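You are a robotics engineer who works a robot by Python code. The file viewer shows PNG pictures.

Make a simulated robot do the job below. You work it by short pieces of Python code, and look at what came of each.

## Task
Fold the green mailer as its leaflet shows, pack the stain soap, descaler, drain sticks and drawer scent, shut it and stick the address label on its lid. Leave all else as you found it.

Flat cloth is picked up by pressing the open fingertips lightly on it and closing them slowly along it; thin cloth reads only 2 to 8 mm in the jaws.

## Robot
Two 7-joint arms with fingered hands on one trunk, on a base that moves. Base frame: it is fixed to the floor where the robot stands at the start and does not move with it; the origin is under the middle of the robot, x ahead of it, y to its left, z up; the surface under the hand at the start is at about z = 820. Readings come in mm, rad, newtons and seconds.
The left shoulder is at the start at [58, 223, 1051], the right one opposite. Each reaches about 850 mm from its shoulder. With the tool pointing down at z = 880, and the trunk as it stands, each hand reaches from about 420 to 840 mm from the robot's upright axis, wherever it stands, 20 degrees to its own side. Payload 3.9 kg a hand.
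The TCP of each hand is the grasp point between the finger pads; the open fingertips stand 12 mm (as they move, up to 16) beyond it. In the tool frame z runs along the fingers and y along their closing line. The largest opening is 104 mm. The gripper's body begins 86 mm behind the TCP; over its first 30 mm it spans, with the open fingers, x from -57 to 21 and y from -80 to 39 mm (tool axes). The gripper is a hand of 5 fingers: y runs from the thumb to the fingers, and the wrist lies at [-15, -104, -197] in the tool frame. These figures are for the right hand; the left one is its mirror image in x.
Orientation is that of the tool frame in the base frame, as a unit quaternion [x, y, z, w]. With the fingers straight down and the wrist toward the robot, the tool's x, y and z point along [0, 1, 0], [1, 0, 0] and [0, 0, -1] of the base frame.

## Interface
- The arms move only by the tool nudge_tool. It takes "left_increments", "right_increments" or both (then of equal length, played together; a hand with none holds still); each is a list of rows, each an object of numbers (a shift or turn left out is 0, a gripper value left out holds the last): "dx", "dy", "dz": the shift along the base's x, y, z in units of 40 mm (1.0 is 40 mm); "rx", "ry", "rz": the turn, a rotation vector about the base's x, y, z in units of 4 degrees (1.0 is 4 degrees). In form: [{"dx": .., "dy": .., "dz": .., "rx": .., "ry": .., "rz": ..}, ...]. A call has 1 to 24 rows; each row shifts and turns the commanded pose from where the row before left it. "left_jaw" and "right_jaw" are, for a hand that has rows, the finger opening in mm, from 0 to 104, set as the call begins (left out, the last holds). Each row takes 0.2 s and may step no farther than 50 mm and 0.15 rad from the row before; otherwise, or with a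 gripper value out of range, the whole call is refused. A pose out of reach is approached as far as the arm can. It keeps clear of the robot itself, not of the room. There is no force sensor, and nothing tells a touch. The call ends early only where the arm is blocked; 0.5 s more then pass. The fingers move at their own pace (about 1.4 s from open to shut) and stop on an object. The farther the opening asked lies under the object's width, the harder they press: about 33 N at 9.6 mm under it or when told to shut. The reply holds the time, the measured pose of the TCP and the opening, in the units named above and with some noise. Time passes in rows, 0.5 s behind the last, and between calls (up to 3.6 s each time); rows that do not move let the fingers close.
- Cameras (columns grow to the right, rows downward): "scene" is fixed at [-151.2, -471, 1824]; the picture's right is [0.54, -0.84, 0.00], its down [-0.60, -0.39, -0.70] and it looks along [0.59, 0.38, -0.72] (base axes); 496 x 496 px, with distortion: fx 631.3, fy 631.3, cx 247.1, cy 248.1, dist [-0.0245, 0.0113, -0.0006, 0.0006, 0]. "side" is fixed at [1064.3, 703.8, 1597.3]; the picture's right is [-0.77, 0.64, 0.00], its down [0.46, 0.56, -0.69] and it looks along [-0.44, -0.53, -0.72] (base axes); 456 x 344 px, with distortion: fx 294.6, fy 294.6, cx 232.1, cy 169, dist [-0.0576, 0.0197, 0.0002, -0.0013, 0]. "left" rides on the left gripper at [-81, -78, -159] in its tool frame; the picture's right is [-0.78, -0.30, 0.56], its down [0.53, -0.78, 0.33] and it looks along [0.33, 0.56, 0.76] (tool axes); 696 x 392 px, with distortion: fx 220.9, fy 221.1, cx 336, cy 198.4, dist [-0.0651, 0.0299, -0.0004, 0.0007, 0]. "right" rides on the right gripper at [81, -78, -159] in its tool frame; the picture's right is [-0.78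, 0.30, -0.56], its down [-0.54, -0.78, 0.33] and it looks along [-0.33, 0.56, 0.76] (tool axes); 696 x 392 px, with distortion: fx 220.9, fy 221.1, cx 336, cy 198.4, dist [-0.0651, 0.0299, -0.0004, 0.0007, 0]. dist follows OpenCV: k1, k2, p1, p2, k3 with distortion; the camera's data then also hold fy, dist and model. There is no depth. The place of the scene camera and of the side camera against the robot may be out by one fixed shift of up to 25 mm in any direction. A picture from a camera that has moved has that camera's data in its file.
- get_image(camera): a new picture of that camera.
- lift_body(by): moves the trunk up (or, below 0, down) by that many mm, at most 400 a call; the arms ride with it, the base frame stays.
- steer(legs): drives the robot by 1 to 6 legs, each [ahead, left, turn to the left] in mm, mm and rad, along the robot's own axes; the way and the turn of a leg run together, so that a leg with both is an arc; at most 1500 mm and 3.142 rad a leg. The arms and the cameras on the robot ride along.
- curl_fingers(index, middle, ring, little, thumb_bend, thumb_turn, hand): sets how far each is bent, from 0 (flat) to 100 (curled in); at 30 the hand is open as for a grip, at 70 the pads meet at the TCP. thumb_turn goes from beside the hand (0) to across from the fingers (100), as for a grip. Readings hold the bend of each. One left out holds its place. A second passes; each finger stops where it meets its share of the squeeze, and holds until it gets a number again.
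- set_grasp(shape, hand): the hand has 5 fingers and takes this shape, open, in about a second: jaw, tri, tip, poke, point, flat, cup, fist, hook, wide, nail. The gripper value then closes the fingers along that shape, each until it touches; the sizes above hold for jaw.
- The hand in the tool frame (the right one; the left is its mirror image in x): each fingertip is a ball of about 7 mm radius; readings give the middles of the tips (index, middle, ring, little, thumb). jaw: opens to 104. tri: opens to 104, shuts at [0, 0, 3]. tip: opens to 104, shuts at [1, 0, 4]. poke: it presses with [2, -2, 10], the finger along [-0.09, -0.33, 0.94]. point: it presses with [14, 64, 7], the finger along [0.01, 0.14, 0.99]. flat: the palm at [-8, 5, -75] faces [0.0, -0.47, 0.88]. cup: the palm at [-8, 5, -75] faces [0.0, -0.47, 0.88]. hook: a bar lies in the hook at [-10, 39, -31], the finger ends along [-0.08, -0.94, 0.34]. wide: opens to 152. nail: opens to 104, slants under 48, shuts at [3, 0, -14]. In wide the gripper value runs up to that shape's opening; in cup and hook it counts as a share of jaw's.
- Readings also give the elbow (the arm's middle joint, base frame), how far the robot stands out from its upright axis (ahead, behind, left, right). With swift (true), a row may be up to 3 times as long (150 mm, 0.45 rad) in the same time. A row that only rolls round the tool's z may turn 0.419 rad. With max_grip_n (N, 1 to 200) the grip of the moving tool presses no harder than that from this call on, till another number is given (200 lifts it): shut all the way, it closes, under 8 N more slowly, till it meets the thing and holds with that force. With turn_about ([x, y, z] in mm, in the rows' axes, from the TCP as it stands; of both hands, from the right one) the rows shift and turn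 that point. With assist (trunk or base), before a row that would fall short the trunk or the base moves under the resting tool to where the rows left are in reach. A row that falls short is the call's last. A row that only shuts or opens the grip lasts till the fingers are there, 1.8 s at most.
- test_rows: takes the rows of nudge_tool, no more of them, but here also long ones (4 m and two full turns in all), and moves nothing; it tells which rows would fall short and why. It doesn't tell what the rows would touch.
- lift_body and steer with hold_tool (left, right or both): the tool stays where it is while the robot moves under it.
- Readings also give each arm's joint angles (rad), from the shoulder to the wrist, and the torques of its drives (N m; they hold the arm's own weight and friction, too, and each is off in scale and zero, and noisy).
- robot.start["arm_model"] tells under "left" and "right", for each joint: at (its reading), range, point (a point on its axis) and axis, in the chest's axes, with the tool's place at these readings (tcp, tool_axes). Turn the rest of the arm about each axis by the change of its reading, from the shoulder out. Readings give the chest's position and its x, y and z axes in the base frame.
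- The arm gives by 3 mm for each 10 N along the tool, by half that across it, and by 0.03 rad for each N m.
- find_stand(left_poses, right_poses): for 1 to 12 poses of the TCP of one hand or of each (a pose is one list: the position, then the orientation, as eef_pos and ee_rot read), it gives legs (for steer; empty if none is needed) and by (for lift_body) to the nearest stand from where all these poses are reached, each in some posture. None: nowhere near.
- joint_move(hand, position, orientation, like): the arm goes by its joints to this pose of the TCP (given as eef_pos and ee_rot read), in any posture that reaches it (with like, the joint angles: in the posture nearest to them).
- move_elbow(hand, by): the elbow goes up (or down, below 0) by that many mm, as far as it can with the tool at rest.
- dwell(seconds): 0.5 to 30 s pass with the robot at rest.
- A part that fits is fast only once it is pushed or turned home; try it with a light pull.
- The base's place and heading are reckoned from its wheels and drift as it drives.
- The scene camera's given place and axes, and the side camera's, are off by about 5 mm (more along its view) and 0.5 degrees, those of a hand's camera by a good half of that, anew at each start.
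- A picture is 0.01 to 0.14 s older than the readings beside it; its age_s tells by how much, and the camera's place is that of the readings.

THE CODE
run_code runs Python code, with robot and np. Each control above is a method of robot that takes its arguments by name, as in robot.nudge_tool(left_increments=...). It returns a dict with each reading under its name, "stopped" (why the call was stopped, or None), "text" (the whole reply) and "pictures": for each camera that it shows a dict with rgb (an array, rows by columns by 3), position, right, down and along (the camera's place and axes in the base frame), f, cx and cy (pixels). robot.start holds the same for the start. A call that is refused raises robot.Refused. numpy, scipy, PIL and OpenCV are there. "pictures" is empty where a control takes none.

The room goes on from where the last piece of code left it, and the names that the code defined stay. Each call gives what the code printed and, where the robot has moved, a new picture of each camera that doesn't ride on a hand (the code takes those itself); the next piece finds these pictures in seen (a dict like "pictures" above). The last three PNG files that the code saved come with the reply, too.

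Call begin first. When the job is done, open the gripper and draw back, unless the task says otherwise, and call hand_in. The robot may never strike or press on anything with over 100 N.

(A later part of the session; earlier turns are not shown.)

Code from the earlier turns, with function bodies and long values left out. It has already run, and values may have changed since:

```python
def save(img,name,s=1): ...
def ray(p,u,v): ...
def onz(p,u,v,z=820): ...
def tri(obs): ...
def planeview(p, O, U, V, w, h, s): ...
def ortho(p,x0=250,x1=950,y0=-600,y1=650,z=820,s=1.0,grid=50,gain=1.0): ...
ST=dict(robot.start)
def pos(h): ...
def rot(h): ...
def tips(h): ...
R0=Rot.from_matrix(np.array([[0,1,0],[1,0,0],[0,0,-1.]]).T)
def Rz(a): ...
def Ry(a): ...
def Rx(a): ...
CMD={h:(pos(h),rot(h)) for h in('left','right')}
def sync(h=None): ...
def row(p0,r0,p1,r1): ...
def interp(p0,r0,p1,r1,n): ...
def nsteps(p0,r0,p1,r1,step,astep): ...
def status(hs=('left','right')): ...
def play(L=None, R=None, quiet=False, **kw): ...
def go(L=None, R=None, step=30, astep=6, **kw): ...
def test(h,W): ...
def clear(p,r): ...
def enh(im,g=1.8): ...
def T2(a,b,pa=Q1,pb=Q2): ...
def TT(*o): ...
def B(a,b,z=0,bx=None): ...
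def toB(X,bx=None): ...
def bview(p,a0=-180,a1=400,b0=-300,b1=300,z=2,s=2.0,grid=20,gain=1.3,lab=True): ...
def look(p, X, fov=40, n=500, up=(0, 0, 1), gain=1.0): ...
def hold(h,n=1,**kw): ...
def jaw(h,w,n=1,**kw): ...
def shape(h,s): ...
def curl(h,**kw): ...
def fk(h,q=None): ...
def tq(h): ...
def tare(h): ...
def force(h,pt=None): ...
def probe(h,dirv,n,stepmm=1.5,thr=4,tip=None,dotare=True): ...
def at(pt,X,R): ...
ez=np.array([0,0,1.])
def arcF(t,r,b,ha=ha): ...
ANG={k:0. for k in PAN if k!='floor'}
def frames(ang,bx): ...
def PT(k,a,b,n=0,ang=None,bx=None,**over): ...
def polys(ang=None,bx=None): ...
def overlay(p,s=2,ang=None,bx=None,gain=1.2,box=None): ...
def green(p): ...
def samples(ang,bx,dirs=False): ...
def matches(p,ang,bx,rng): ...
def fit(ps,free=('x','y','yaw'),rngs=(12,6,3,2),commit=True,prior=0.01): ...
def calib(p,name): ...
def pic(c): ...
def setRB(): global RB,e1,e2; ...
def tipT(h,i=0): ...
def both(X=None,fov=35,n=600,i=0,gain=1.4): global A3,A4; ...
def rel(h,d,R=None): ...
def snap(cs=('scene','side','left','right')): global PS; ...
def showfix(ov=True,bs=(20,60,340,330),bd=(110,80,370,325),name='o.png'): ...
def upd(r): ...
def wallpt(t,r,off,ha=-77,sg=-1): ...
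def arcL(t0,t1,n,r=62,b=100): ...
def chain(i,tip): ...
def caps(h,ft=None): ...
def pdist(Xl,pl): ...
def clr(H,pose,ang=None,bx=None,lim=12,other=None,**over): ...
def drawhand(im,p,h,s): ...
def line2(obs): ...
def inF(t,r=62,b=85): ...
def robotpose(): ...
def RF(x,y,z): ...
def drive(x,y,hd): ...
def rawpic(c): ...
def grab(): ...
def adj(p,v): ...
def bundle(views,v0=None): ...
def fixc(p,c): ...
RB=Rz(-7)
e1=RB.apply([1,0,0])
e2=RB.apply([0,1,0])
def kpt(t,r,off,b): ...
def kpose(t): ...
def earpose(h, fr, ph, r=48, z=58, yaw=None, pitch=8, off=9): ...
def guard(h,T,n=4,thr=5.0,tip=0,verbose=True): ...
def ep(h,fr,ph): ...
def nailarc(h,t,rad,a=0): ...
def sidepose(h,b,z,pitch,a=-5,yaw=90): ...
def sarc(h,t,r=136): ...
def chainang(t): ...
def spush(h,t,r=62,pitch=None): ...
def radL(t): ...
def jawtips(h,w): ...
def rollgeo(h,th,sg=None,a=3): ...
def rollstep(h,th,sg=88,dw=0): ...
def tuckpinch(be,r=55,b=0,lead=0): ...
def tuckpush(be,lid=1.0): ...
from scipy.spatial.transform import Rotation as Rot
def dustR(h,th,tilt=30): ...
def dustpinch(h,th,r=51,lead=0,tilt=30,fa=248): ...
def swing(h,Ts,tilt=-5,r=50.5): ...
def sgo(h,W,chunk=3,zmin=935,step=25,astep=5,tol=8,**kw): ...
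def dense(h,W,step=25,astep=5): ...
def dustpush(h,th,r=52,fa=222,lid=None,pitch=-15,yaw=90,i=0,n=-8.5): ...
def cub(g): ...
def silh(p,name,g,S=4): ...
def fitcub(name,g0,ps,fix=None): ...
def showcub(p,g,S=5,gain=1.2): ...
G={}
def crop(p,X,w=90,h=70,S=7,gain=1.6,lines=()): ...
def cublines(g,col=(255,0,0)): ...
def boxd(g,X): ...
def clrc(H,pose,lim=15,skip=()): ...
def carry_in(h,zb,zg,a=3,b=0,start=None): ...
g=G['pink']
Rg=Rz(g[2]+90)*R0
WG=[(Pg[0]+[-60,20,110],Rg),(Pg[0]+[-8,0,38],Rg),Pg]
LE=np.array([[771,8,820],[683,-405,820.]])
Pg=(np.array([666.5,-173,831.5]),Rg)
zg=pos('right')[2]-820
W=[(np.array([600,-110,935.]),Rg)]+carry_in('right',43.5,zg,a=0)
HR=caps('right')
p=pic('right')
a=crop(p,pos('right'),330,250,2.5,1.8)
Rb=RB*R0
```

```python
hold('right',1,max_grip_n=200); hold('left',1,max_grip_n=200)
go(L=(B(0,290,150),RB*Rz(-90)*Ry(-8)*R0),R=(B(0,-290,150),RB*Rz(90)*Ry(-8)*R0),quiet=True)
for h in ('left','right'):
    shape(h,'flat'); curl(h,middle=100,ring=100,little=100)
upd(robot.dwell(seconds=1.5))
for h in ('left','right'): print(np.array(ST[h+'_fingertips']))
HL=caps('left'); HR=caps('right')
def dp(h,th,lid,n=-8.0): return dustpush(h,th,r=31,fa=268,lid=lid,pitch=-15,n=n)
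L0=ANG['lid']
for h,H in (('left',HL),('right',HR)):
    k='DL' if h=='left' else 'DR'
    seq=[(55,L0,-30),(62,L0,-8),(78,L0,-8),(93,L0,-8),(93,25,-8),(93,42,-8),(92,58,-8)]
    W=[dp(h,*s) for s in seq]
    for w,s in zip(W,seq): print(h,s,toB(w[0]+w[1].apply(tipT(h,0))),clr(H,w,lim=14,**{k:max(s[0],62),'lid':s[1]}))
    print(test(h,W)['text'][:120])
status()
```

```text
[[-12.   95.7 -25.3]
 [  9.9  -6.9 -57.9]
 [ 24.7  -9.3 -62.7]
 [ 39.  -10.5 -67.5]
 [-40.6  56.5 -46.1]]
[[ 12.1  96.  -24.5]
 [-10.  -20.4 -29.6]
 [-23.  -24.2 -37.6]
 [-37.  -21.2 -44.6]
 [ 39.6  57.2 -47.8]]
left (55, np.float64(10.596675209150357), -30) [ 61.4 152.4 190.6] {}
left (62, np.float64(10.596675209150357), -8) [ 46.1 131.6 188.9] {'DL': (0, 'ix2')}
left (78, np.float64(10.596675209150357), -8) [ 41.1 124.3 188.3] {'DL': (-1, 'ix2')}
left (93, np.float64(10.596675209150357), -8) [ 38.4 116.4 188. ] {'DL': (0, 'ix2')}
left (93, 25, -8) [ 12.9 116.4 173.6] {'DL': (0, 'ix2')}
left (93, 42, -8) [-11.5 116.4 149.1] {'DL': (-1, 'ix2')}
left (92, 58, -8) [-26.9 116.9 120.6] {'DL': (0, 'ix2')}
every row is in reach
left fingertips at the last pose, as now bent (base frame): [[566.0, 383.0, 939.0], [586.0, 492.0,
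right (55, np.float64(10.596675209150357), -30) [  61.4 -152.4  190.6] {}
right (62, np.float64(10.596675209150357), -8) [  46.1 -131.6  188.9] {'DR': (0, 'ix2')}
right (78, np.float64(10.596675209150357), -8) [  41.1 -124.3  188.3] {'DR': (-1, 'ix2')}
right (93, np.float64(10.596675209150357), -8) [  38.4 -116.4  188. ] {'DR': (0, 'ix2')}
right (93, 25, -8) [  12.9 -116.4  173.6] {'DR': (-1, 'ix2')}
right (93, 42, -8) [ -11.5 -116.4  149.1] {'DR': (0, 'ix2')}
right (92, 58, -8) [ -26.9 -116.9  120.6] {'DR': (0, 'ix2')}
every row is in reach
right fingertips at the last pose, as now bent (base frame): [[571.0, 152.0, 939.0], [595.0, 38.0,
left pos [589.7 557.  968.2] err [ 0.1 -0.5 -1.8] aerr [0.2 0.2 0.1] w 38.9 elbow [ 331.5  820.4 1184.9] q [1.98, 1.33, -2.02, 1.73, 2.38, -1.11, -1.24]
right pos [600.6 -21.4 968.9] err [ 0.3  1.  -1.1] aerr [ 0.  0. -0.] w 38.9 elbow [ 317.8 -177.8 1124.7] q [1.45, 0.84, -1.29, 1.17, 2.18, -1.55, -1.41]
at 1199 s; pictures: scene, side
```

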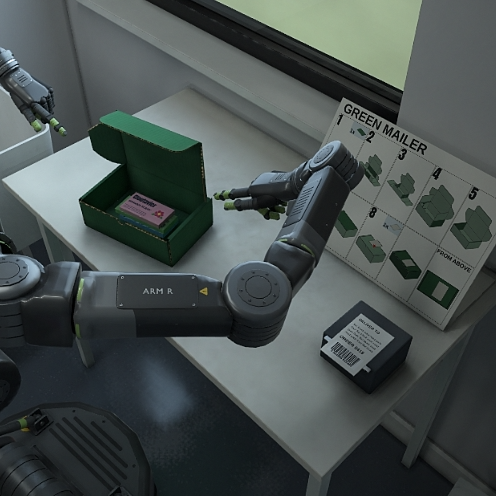

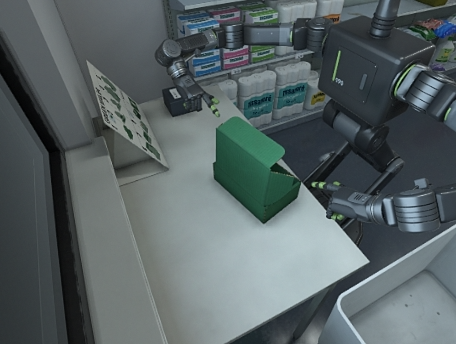

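```python
go(L=[dp('left',62,L0,-45),dp('left',62,L0,-20)],R=[dp('right',62,L0,-45),dp('right',62,L0,-20)],quiet=True,step=20); status()
snap()
fit([PS['scene'],PS['side']],('x','y','yaw','lid'),(6,4,2),commit=False)
fit([PS['left'],PS['right']],('x','y','yaw','lid','DL','DR'),(8,4,2),commit=False)
save(np.vstack([overlay(PS['left'],s=2,gain=1.5)[:560],overlay(PS['right'],s=2,gain=1.5)[:560]]),'h.png')
```

```text
left pos [654.3 496.3 959.2] err [-0.1 -0.5 -1.1] aerr [ 0.1  0.  -0. ] w 38.9 elbow [ 396.5  779.9 1179. ] q [1.79, 1.1, -1.91, 1.5, 2.56, -1.03, -1.37]
right pos [662.8  41.9 961.1] err [-0.1  1.7  0.1] aerr [-0.4  0.2  0. ] w 39.0 elbow [ 377.4 -117.1 1115.6] q [1.46, 0.59, -1.29, 0.86, 2.24, -1.54, -1.48]
fit n [276, 269] med 0.37 c [595.6 267.8 820. ] yaw 1.44 {'lid': (np.float64(10.3), 58)} {'pitch': 0, 'roll': 0}
fit n [254, 284] med 0.73 c [594.7 267.9 820. ] yaw 0.24 {'lid': (np.float64(9.7), 62), 'DL': (np.float64(65.3), 19), 'DR': (np.float64(56.4), 21)} {'pitch': 0, 'roll': 0}
at 1202 s; pictures: scene, side, h.png
```

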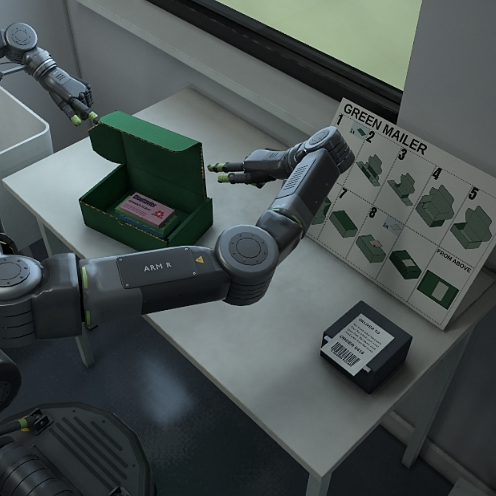

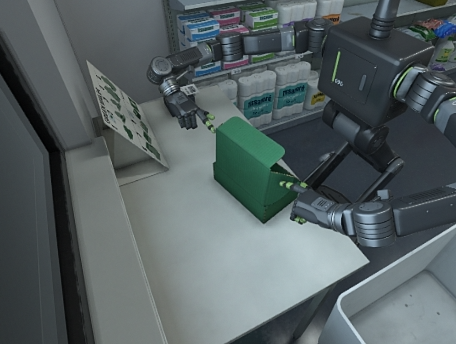

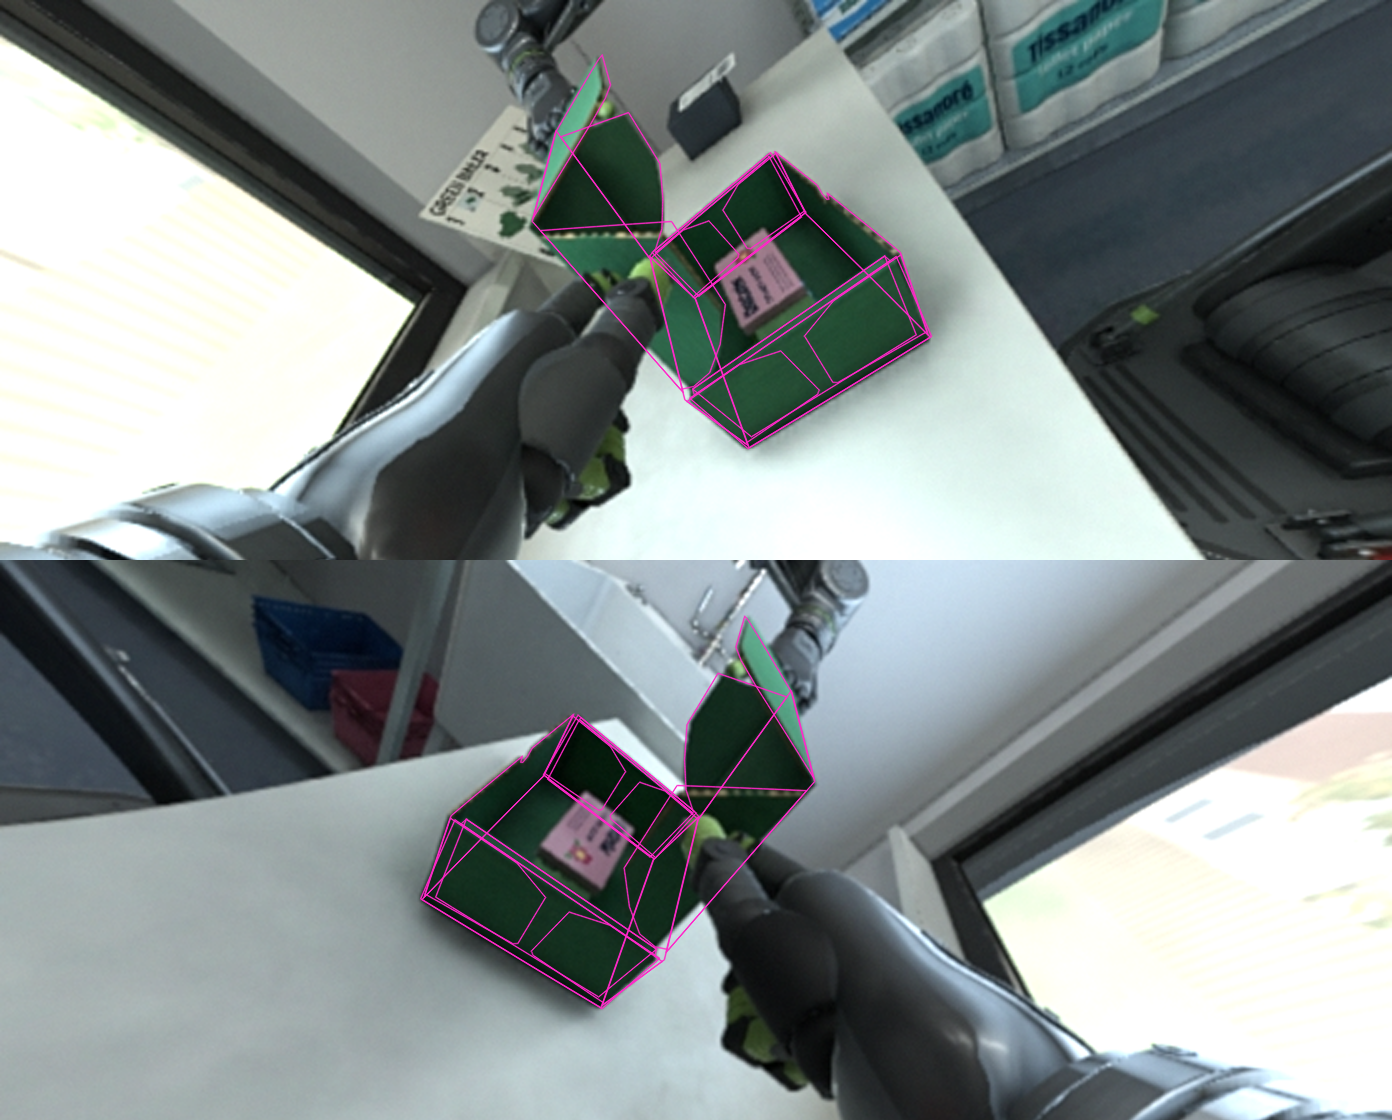

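```python
seq=[(60,L0,-12),(61,L0,-8),(68,L0,-8),(75,L0,-8),(82,L0,-8),(88,L0,-8),(93,L0,-8)]
play(L=[dp('left',*s) for s in seq],R=[dp('right',*s) for s in seq],quiet=True)
print(toB(tips('left')[0]),toB(tips('right')[0]))
snap(); ANG.update(DL=92,DR=92)
fit(list(PS.values()),('x','y','yaw','lid','DL','DR'),(10,6,4,2),commit=True)
save(np.vstack([overlay(PS['left'],s=2,gain=1.5)[:560],overlay(PS['right'],s=2,gain=1.5)[:560]]),'h.png'); showfix()
```

```text
[ 40.1 119.7 184.3] [  40.4 -117.8  185.1]
fit n [294, 232, 254, 249] med 0.58 c [594.9 267.6 820. ] yaw 0.95 {'lid': (np.float64(12.5), 124), 'DL': (np.float64(94.0), 38), 'DR': (np.float64(87.1), 49)} {'pitch': 0, 'roll': 0}
at 1204 s; pictures: scene, side, h.png, o.png
```

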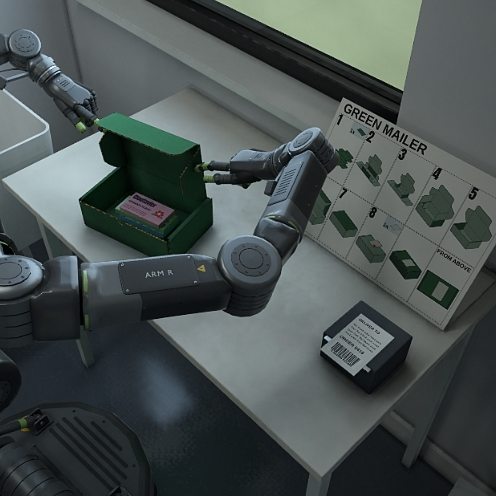

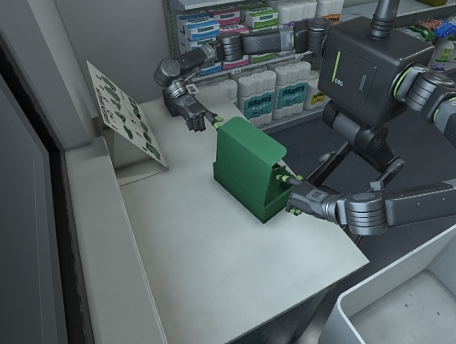

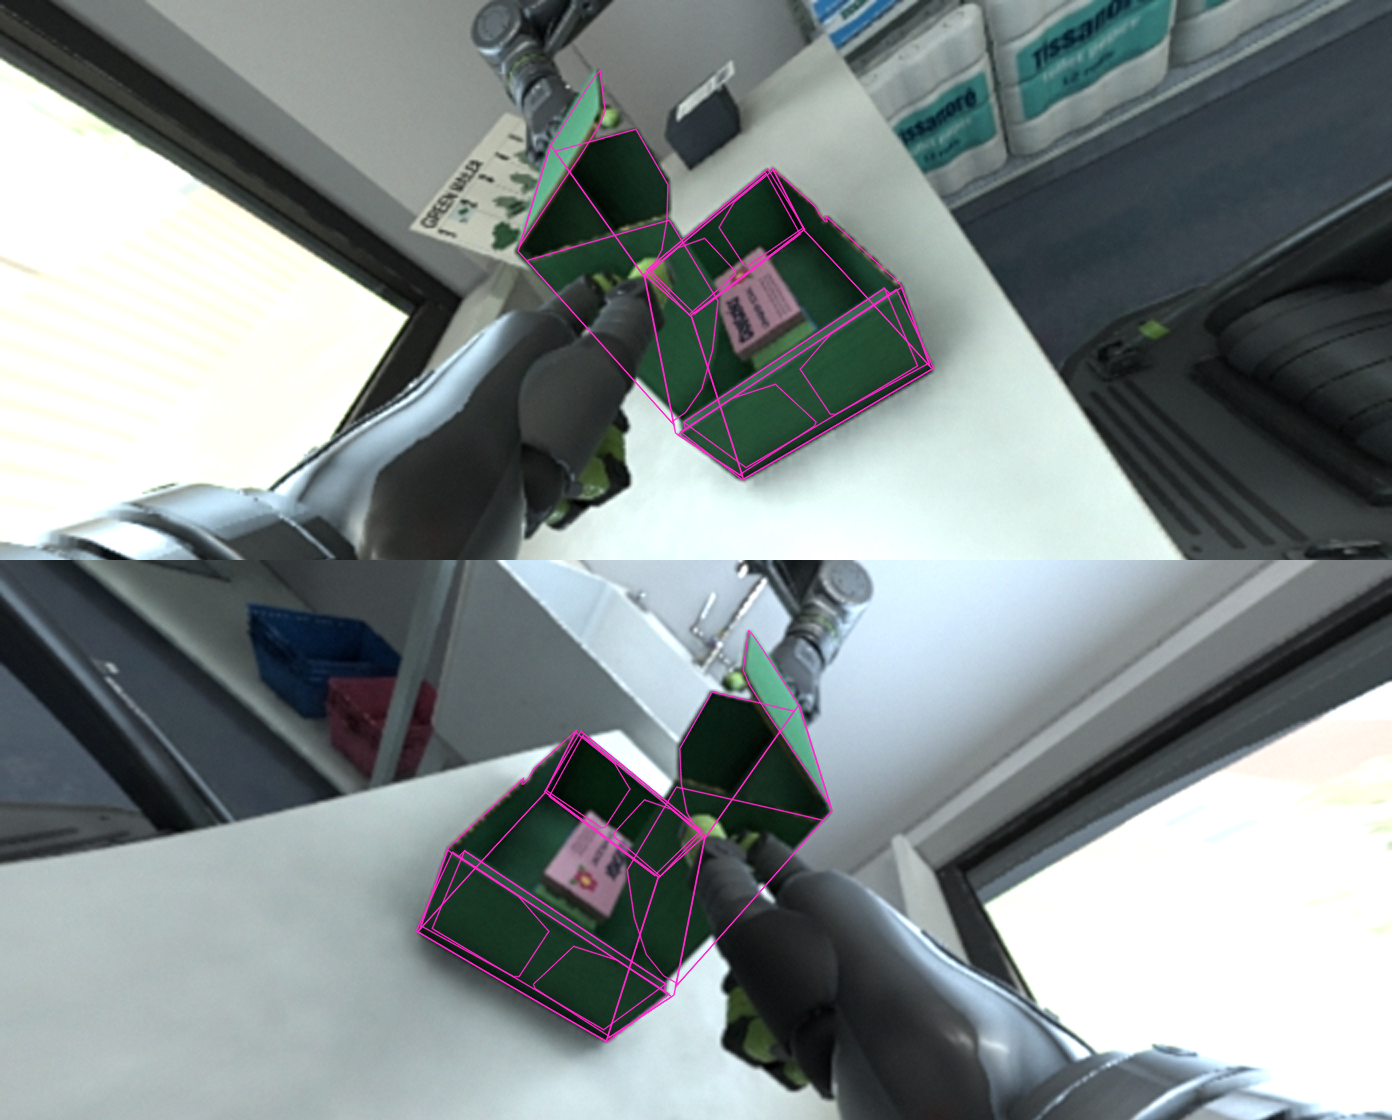

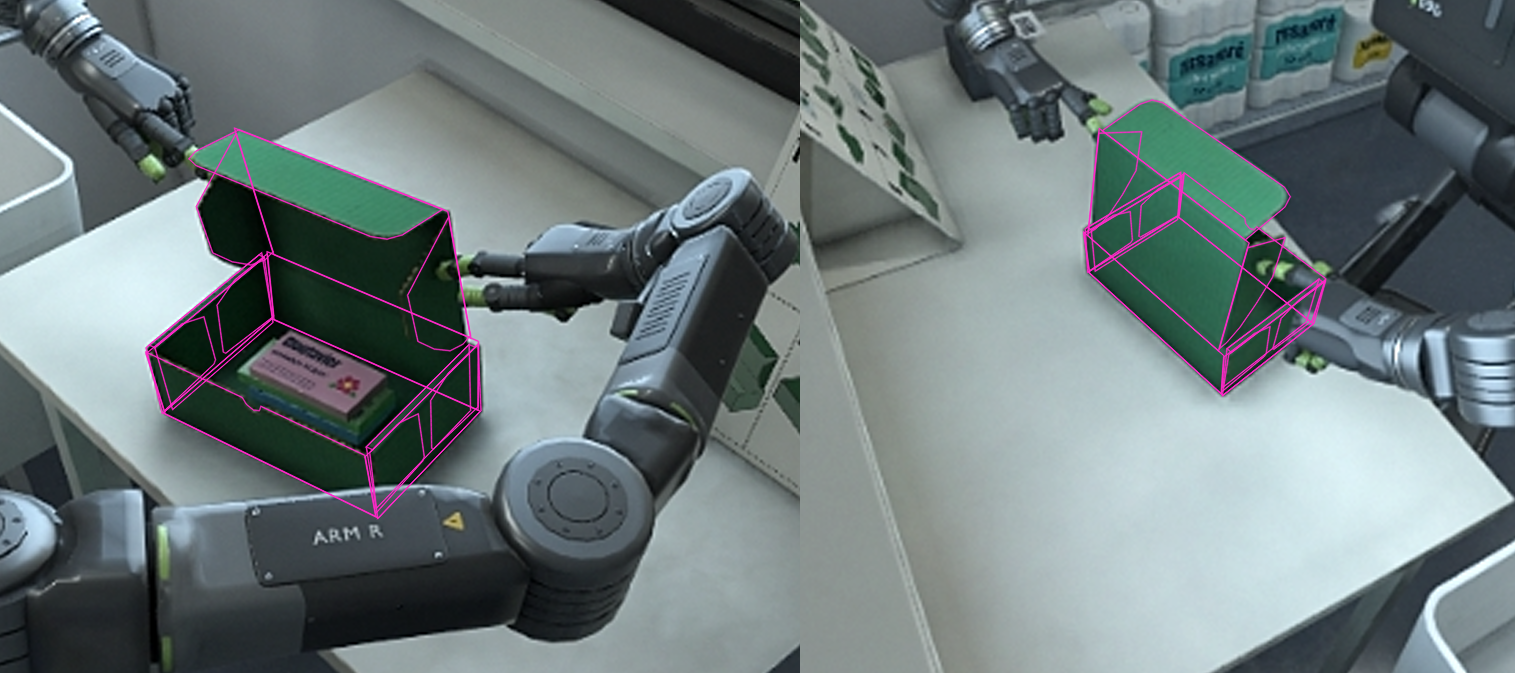

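```python
setRB()
HG=PT('lid',155.5,0,0)
S0={h:(tips(h)[0].copy(),CMD[h][0].copy(),CMD[h][1]) for h in ('left','right')}
def tilt(h,d):
    X0,P0,R=S0[h]; X=HG+Rot.from_rotvec(-e2*np.radians(d)).apply(X0-HG)
    return (P0+X-X0,R)
ds=[3,6,10,14,18]
play(L=[tilt('left',d) for d in ds],R=[tilt('right',d) for d in ds],quiet=True)
print(toB(tips('left')[0]),toB(tips('right')[0]))
snap(); ANG.update(lid=27,DR=92)
fit(list(PS.values()),('x','y','yaw','lid','DL','DR'),(14,8,4,2),commit=True)
save(np.vstack([overlay(PS['left'],s=2,gain=1.5)[:560],overlay(PS['right'],s=2,gain=1.5)[:560]]),'h.png'); showfix()
```

```text
[  8.8 116.2 167.7] [   8.9 -117.2  167.4]
fit n [315, 269, 244, 268] med 0.6 c [594.4 267.1 820. ] yaw 0.86 {'lid': (np.float64(17.1), 117), 'DL': (np.float64(94.4), 47), 'DR': (np.float64(93.3), 55)} {'pitch': 0, 'roll': 0}
at 1206 s; pictures: scene, side, h.png, o.png
```

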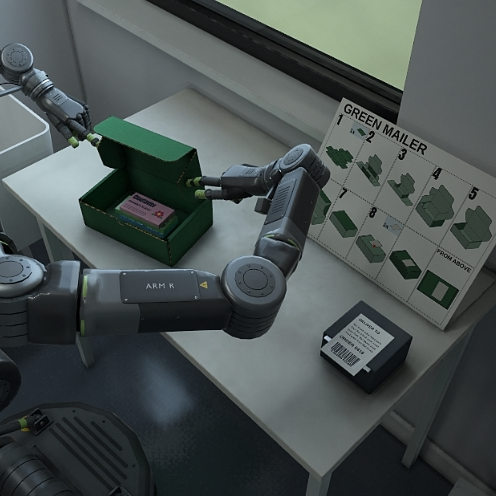

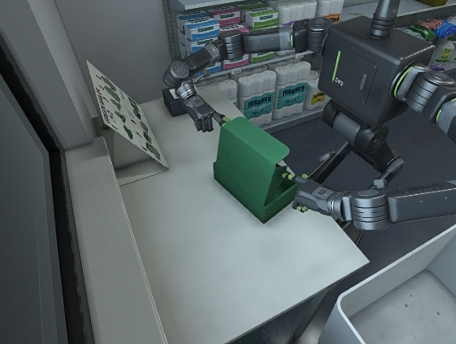

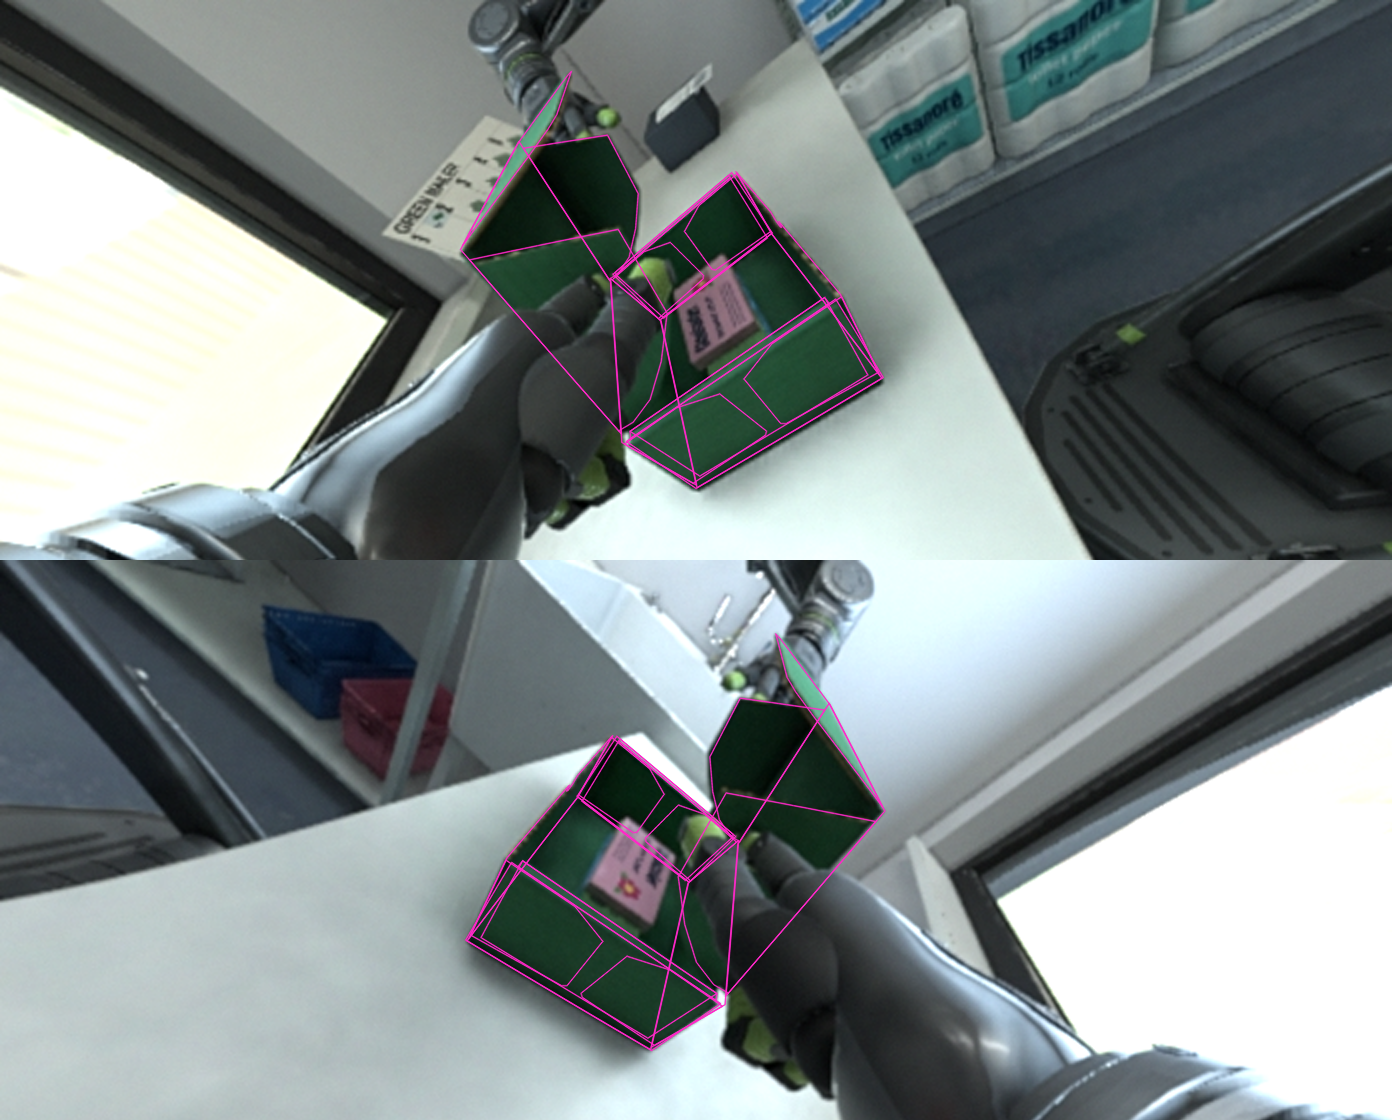

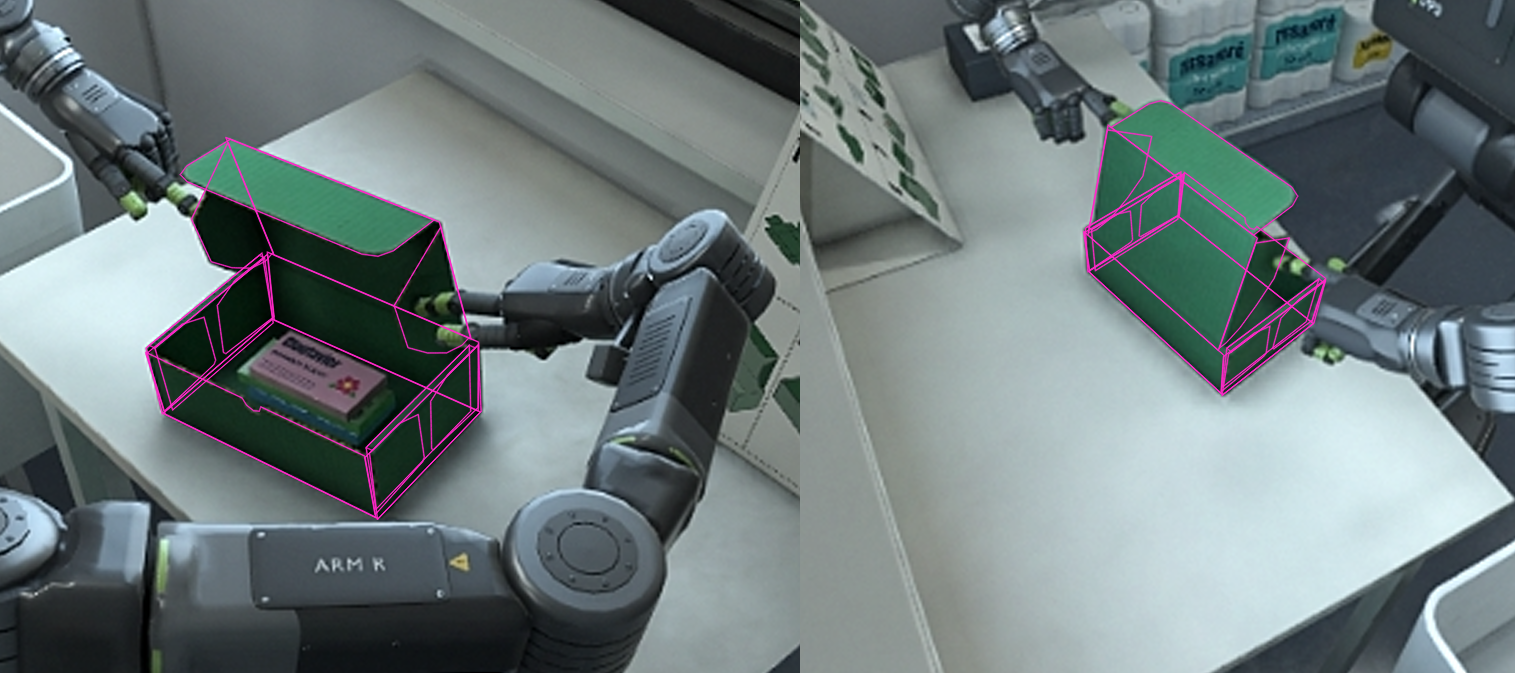

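```python
go(L=[rel('left',e2*25+e1*8),rel('left',e2*55+e1*20+ez*10)],R=[rel('right',-e2*25+e1*8),rel('right',-e2*90+e1*10+ez*20)],quiet=True,step=12)
shape('right','jaw'); jaw('right',58,4); print(np.array(ST['right_fingertips']))
snap(); ANG.update(lid=11,DL=64,DR=63); fit(list(PS.values()),('x','y','yaw','lid','DL','DR'),(10,6,4,2)); setRB()
HR=caps('right'); FT=np.array(ST['right_fingertips'])
def corner(lid,th=93,gap=0,lean=12,pitchoff=0):
    # thumb on the right dust flap, index behind the lid
    Xt=PT('DR',266,-(110+42),-8.3,DR=th,lid=lid)
    O=PT('lid',266,0,0,lid=lid); l=PT('lid',267,0,0,lid=lid)-O; n=PT('lid',266,0,-1,lid=lid)-O
    D=np.linalg.norm(FT[0]-FT[4]); dn=8.3+gap-(Xt-O)@n
    dl=-D*np.sin(np.radians(6))
    v=n*dn+l*dl+e2*np.sqrt(D*D-dn*dn-dl*dl)
    zt=-l+e2*np.tan(np.radians(lean))+n*np.tan(np.radians(pitchoff))
    R,_=Rot.align_vectors([v/D,zt/np.linalg.norm(zt)],[(FT[0]-FT[4])/D,[0,0,1]],weights=[1e4,1])
    return at(FT[4],Xt,R)
L0=ANG['lid']
seq=[(L0,63,12),(L0,78,8),(L0,93,4),(L0,93,0),(25,93,0),(40,93,0),(55,93,0)]
for lean in (12,25):
    W=[corner(l,t,gp,lean,pitchoff=np.interp(l,[10,55],[0,-15])) for l,t,gp in seq]
    for w,s in zip(W,seq): print(s,toB(w[0]),(RB.inv()*w[1]*R0.inv()).as_euler('ZYX',degrees=True),clr(HR,w,lim=12,lid=s[0],DR=s[1]))
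    print(test('right',W)['text'][:200])
```

```text
[[  5.3  36.1   4.4]
 [-10.9  35.7   4.3]
 [-26.9  37.2   0.2]
 [-43.2  37.9 -12. ]
 [  0.4 -36.9   2.8]]
fit n [337, 280, 222, 263] med 0.53 c [594.6 268.3 820. ] yaw 1.03 {'lid': (np.float64(10.2), 111), 'DL': (np.float64(70.1), 48), 'DR': (np.float64(79.4), 70)} {'pitch': 0, 'roll': 0}
(np.float64(10.16148565630209), 63, 12) [  66.7 -114.3  188.5] [38.   0.5  5. ] {'lid': (12, 'ix2'), 'DR': (-2, 'th1')}
(np.float64(10.16148565630209), 78, 8) [  61.8 -105.7  187.9] [35.9  0.4  5.5] {'lid': (8, 'ix2'), 'tuck': (8, 'th0'), 'DR': (-1, 'th2')}
(np.float64(10.16148565630209), 93, 4) [ 58.3 -94.3 187.6] [37.1  0.5  5.2] {'lid': (4, 'ix2'), 'tuck': (-3, 'th0'), 'DR': (-1, 'th2')}
(np.float64(10.16148565630209), 93, 0) [ 56.5 -92.  187.4] [41.7  0.7  4.2] {'lid': (0, 'ix2'), 'tuck': (-4, 'th0'), 'DR': (-1, 'th2')}
(25, 93, 0) [ 30.  -92.1 177. ] [ 42.4 -10.1  -2.3] {'lid': (0, 'ix2'), 'tuck': (-1, 'th0'), 'DR': (-1, 'th2')}
(40, 93, 0) [  6.8 -92.3 160. ] [ 45.2 -20.7  -9.7] {'lid': (0, 'ix2'), 'tuck': (1, 'th0'), 'DR': (-1, 'th2')}
(55, 93, 0) [-11.1 -92.4 137.6] [ 50.4 -30.7 -18.6] {'lid': (0, 'ix2'), 'tuck': (3, 'th0'), 'DR': (-1, 'th2')}
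every row is in reach
right fingertips at the last pose, as now bent (base frame): [[603.0, 206.0, 970.0], [613.0, 194.0, 975.0], [622.0, 182.0, 983.0], [626.0, 169.0, 998.0], [567.0, 152.0, 936.0]]
(np.float64(10.16148565630209), 63, 12) [  67.  -114.7  187.8] [37.9  1.2 15.6] {'lid': (12, 'ix2'), 'DR': (-1, 'th2')}
(np.float64(10.16148565630209), 78, 8) [  62.1 -106.2  187.3] [35.8  1.2 16.3] {'lid': (8, 'ix2'), 'DR': (-1, 'th2')}
(np.float64(10.16148565630209), 93, 4) [ 58.7 -94.8 186.9] [37.   1.2 15.9] {'lid': (4, 'ix2'), 'tuck': (4, 'th0'), 'DR': (-1, 'th2')}
(np.float64(10.16148565630209), 93, 0) [ 56.9 -92.4 186.8] [41.5  1.4 14.2] {'lid': (0, 'ix2'), 'tuck': (3, 'th0'), 'DR': (-1, 'th2')}
(25, 93, 0) [ 30.5 -92.5 176.5] [42.2 -9.4  7.5] {'lid': (0, 'ix2'), 'tuck': (5, 'th0'), 'DR': (-1, 'th2')}
(40, 93, 0) [  7.4 -92.6 159.6] [ 44.9 -20.1  -0.2] {'lid': (0, 'ix2'), 'tuck': (7, 'th0'), 'DR': (-1, 'th2')}
(55, 93, 0) [-10.5 -92.7 137.4] [ 50.  -30.1  -9.4] {'lid': (0, 'ix2'), 'tuck': (9, 'th0'), 'DR': (-1, 'th2')}
every row is in reach
right fingertips at the last pose, as now bent (base frame): [[603.0, 206.0, 970.0], [615.0, 194.0, 973.0], [625.0, 183.0, 979.0], [632.0, 169.0, 992.0], [567.0, 152.0, 936.0]]
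at 1211 s; pictures: scene, side
```

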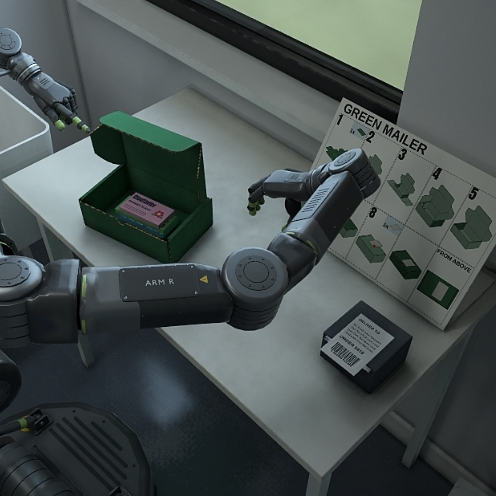

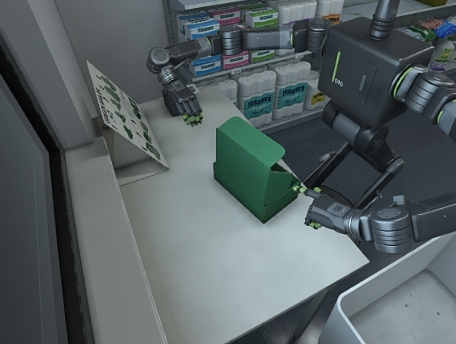

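```python
LEAN=38
def cp(l,t,gp): return corner(l,t,gp,LEAN,pitchoff=np.interp(l,[10,55],[0,-15]))
W=[cp(*s) for s in seq]
for w,s in zip(W,seq): print(s,clr(HR,w,lim=14,lid=s[0],DR=s[1]))
w0=cp(L0,58,14); pre=[(w0[0]+e1*12-e2*85+ez*10,w0[1]),(w0[0]+e1*6-e2*30,w0[1]),w0]
for w in dense('right',pre,15,8):
    c=clr(HR,w,lim=10,DR=70); c.update(clrc(HR,w,25))
    if c: print(toB(w[0]),c)
print(test('right',pre+W)['text'][:100])
save(np.vstack([overlay(PS['left'],s=2,gain=1.5)[:560],overlay(PS['right'],s=2,gain=1.5)[:560]]),'h.png'); showfix()
```

```text
(np.float64(10.16148565630209), 63, 12) {'lid': (12, 'ix2'), 'DR': (-1, 'th2')}
(np.float64(10.16148565630209), 78, 8) {'lid': (8, 'ix2'), 'DR': (-1, 'th2')}
(np.float64(10.16148565630209), 93, 4) {'lid': (4, 'ix2'), 'tuck': (12, 'th0'), 'DR': (-1, 'th2')}
(np.float64(10.16148565630209), 93, 0) {'lid': (0, 'ix2'), 'tuck': (10, 'th0'), 'DR': (-1, 'th2')}
(25, 93, 0) {'lid': (0, 'ix2'), 'tuck': (12, 'th0'), 'DR': (-1, 'th2')}
(40, 93, 0) {'lid': (0, 'ix2'), 'tuck': (14, 'th0'), 'DR': (-1, 'th2')}
(55, 93, 0) {'lid': (0, 'ix2'), 'DR': (-1, 'th2')}
[  69.6 -117.6  187.3] {'DR': (8, 'th2')}
every row is in reach
right fingertips at the last pose, as now bent (base frame): [[603.0, 206.0, 9
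at 1211 s; pictures: scene, side, h.png, o.png
```

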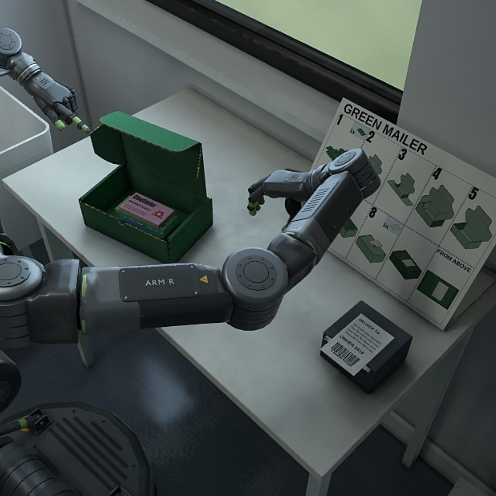

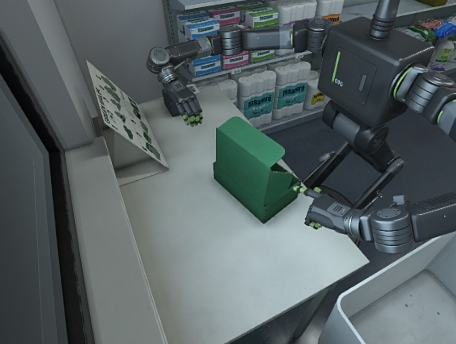

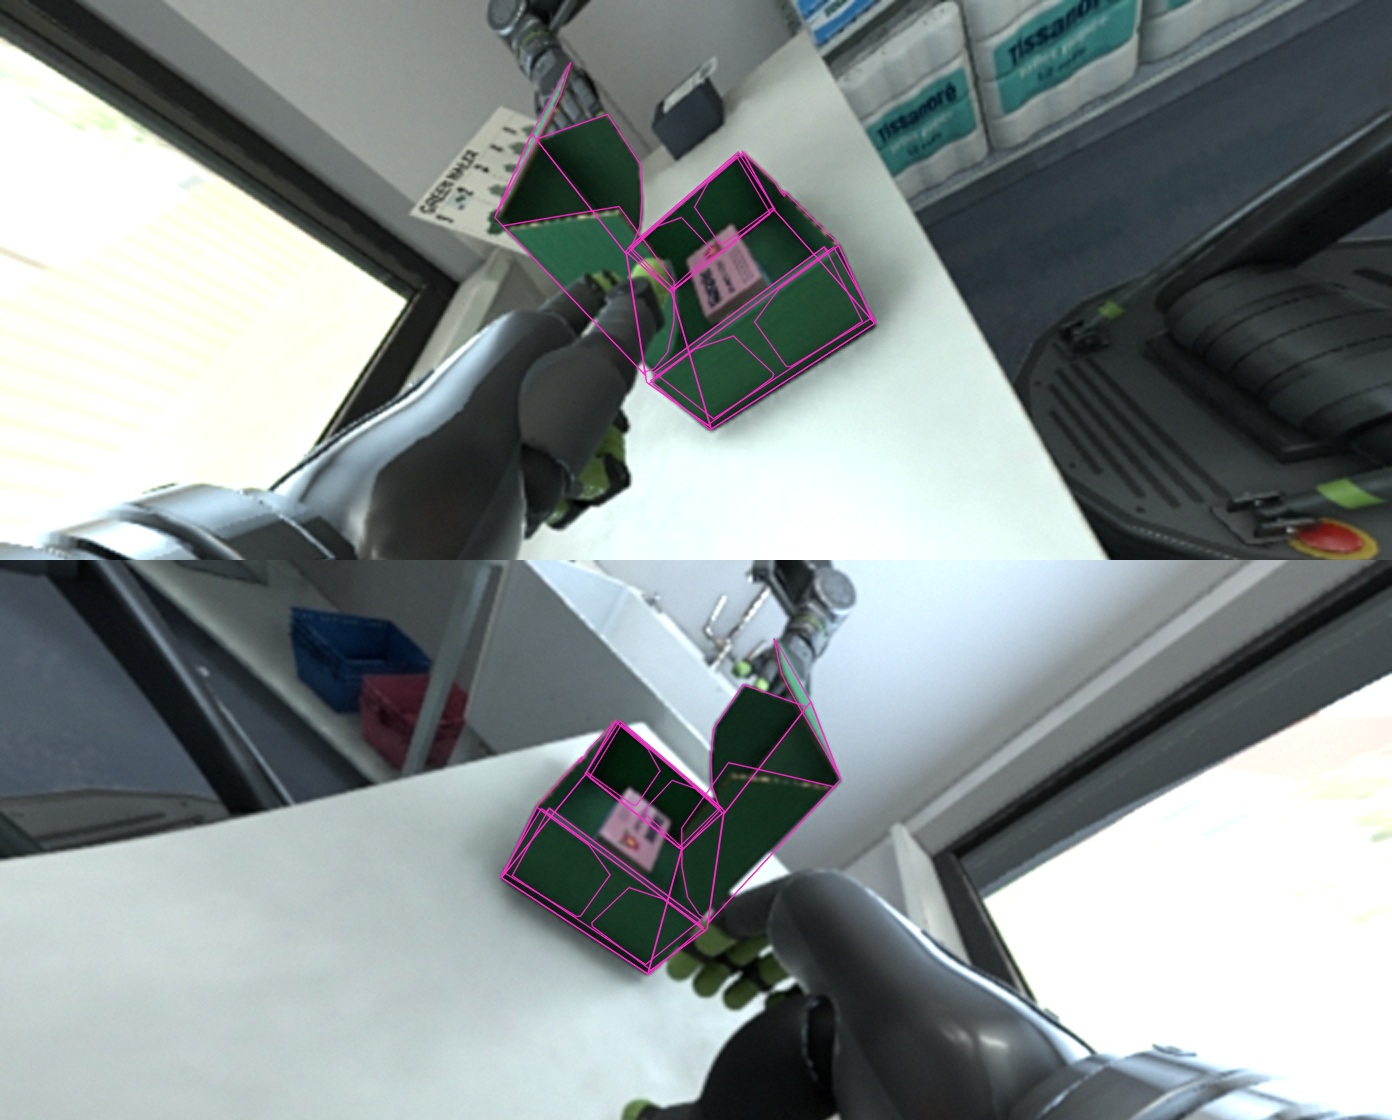

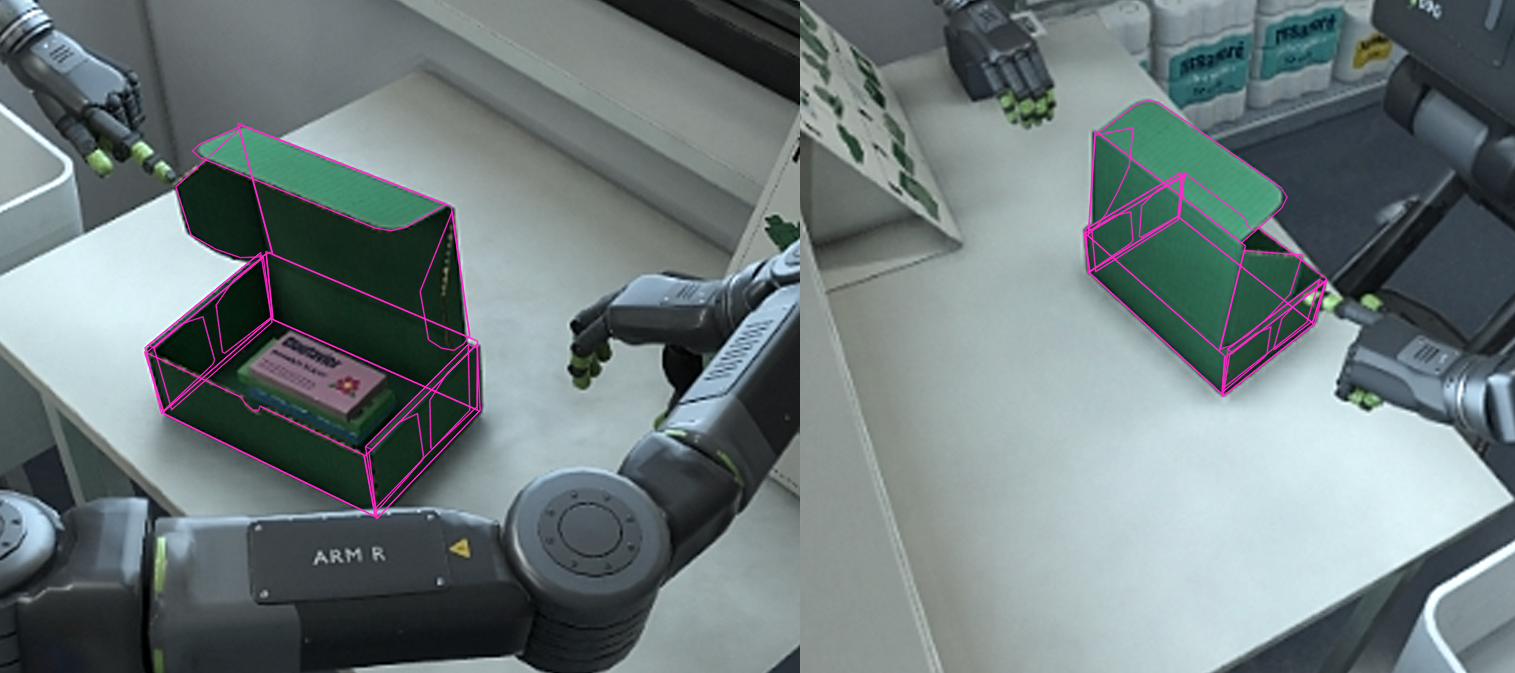

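```python
ANG.update(DL=66,DR=65)
IL_=tipT('left',0).copy(); RL_=RB*Rz(-90)*Ry(-15)*R0
def lp(lid,th,n=-9.5): return at(IL_,PT('DL',262,110+42,n,DL=th,lid=lid),RL_)
ok=sgo('right',pre,chunk=6,astep=6)
go(L=[lp(L0,64,-22)],quiet=True)
sq=[(64,12,-12),(70,10,-9.5),(77,8,-9.5),(84,6,-9.5),(89,4,-9.5),(93,2,-9.5)]
play(L=[lp(L0,t,n) for t,gp,n in sq],R=[cp(L0,t,gp) for t,gp,n in sq],quiet=True)
print(toB(tips('left')[0]),toB(tips('right')[4]),toB(tips('right')[0]))
snap(); ANG.update(DL=93,DR=93,lid=12)
fit(list(PS.values()),('x','y','yaw','lid','DL','DR'),(8,4,2),commit=False)
save(np.vstack([overlay(PS['left'],s=2,gain=1.5)[:560],overlay(PS['right'],s=2,gain=1.7)[224:]]),'h.png'); showfix()
```

```text
[ 30.7 118.  179.8] [  28.9 -117.5  183.5] [ 82.3 -65.6 181.9]
fit n [234, 230, 264, 162] med 0.51 c [595. 269. 820.] yaw 1.34 {'lid': (np.float64(11.5), 111), 'DL': (np.float64(92.3), 26), 'DR': (np.float64(87.7), 43)} {'pitch': 0, 'roll': 0}
at 1219 s; pictures: scene, side, h.png, o.png
```

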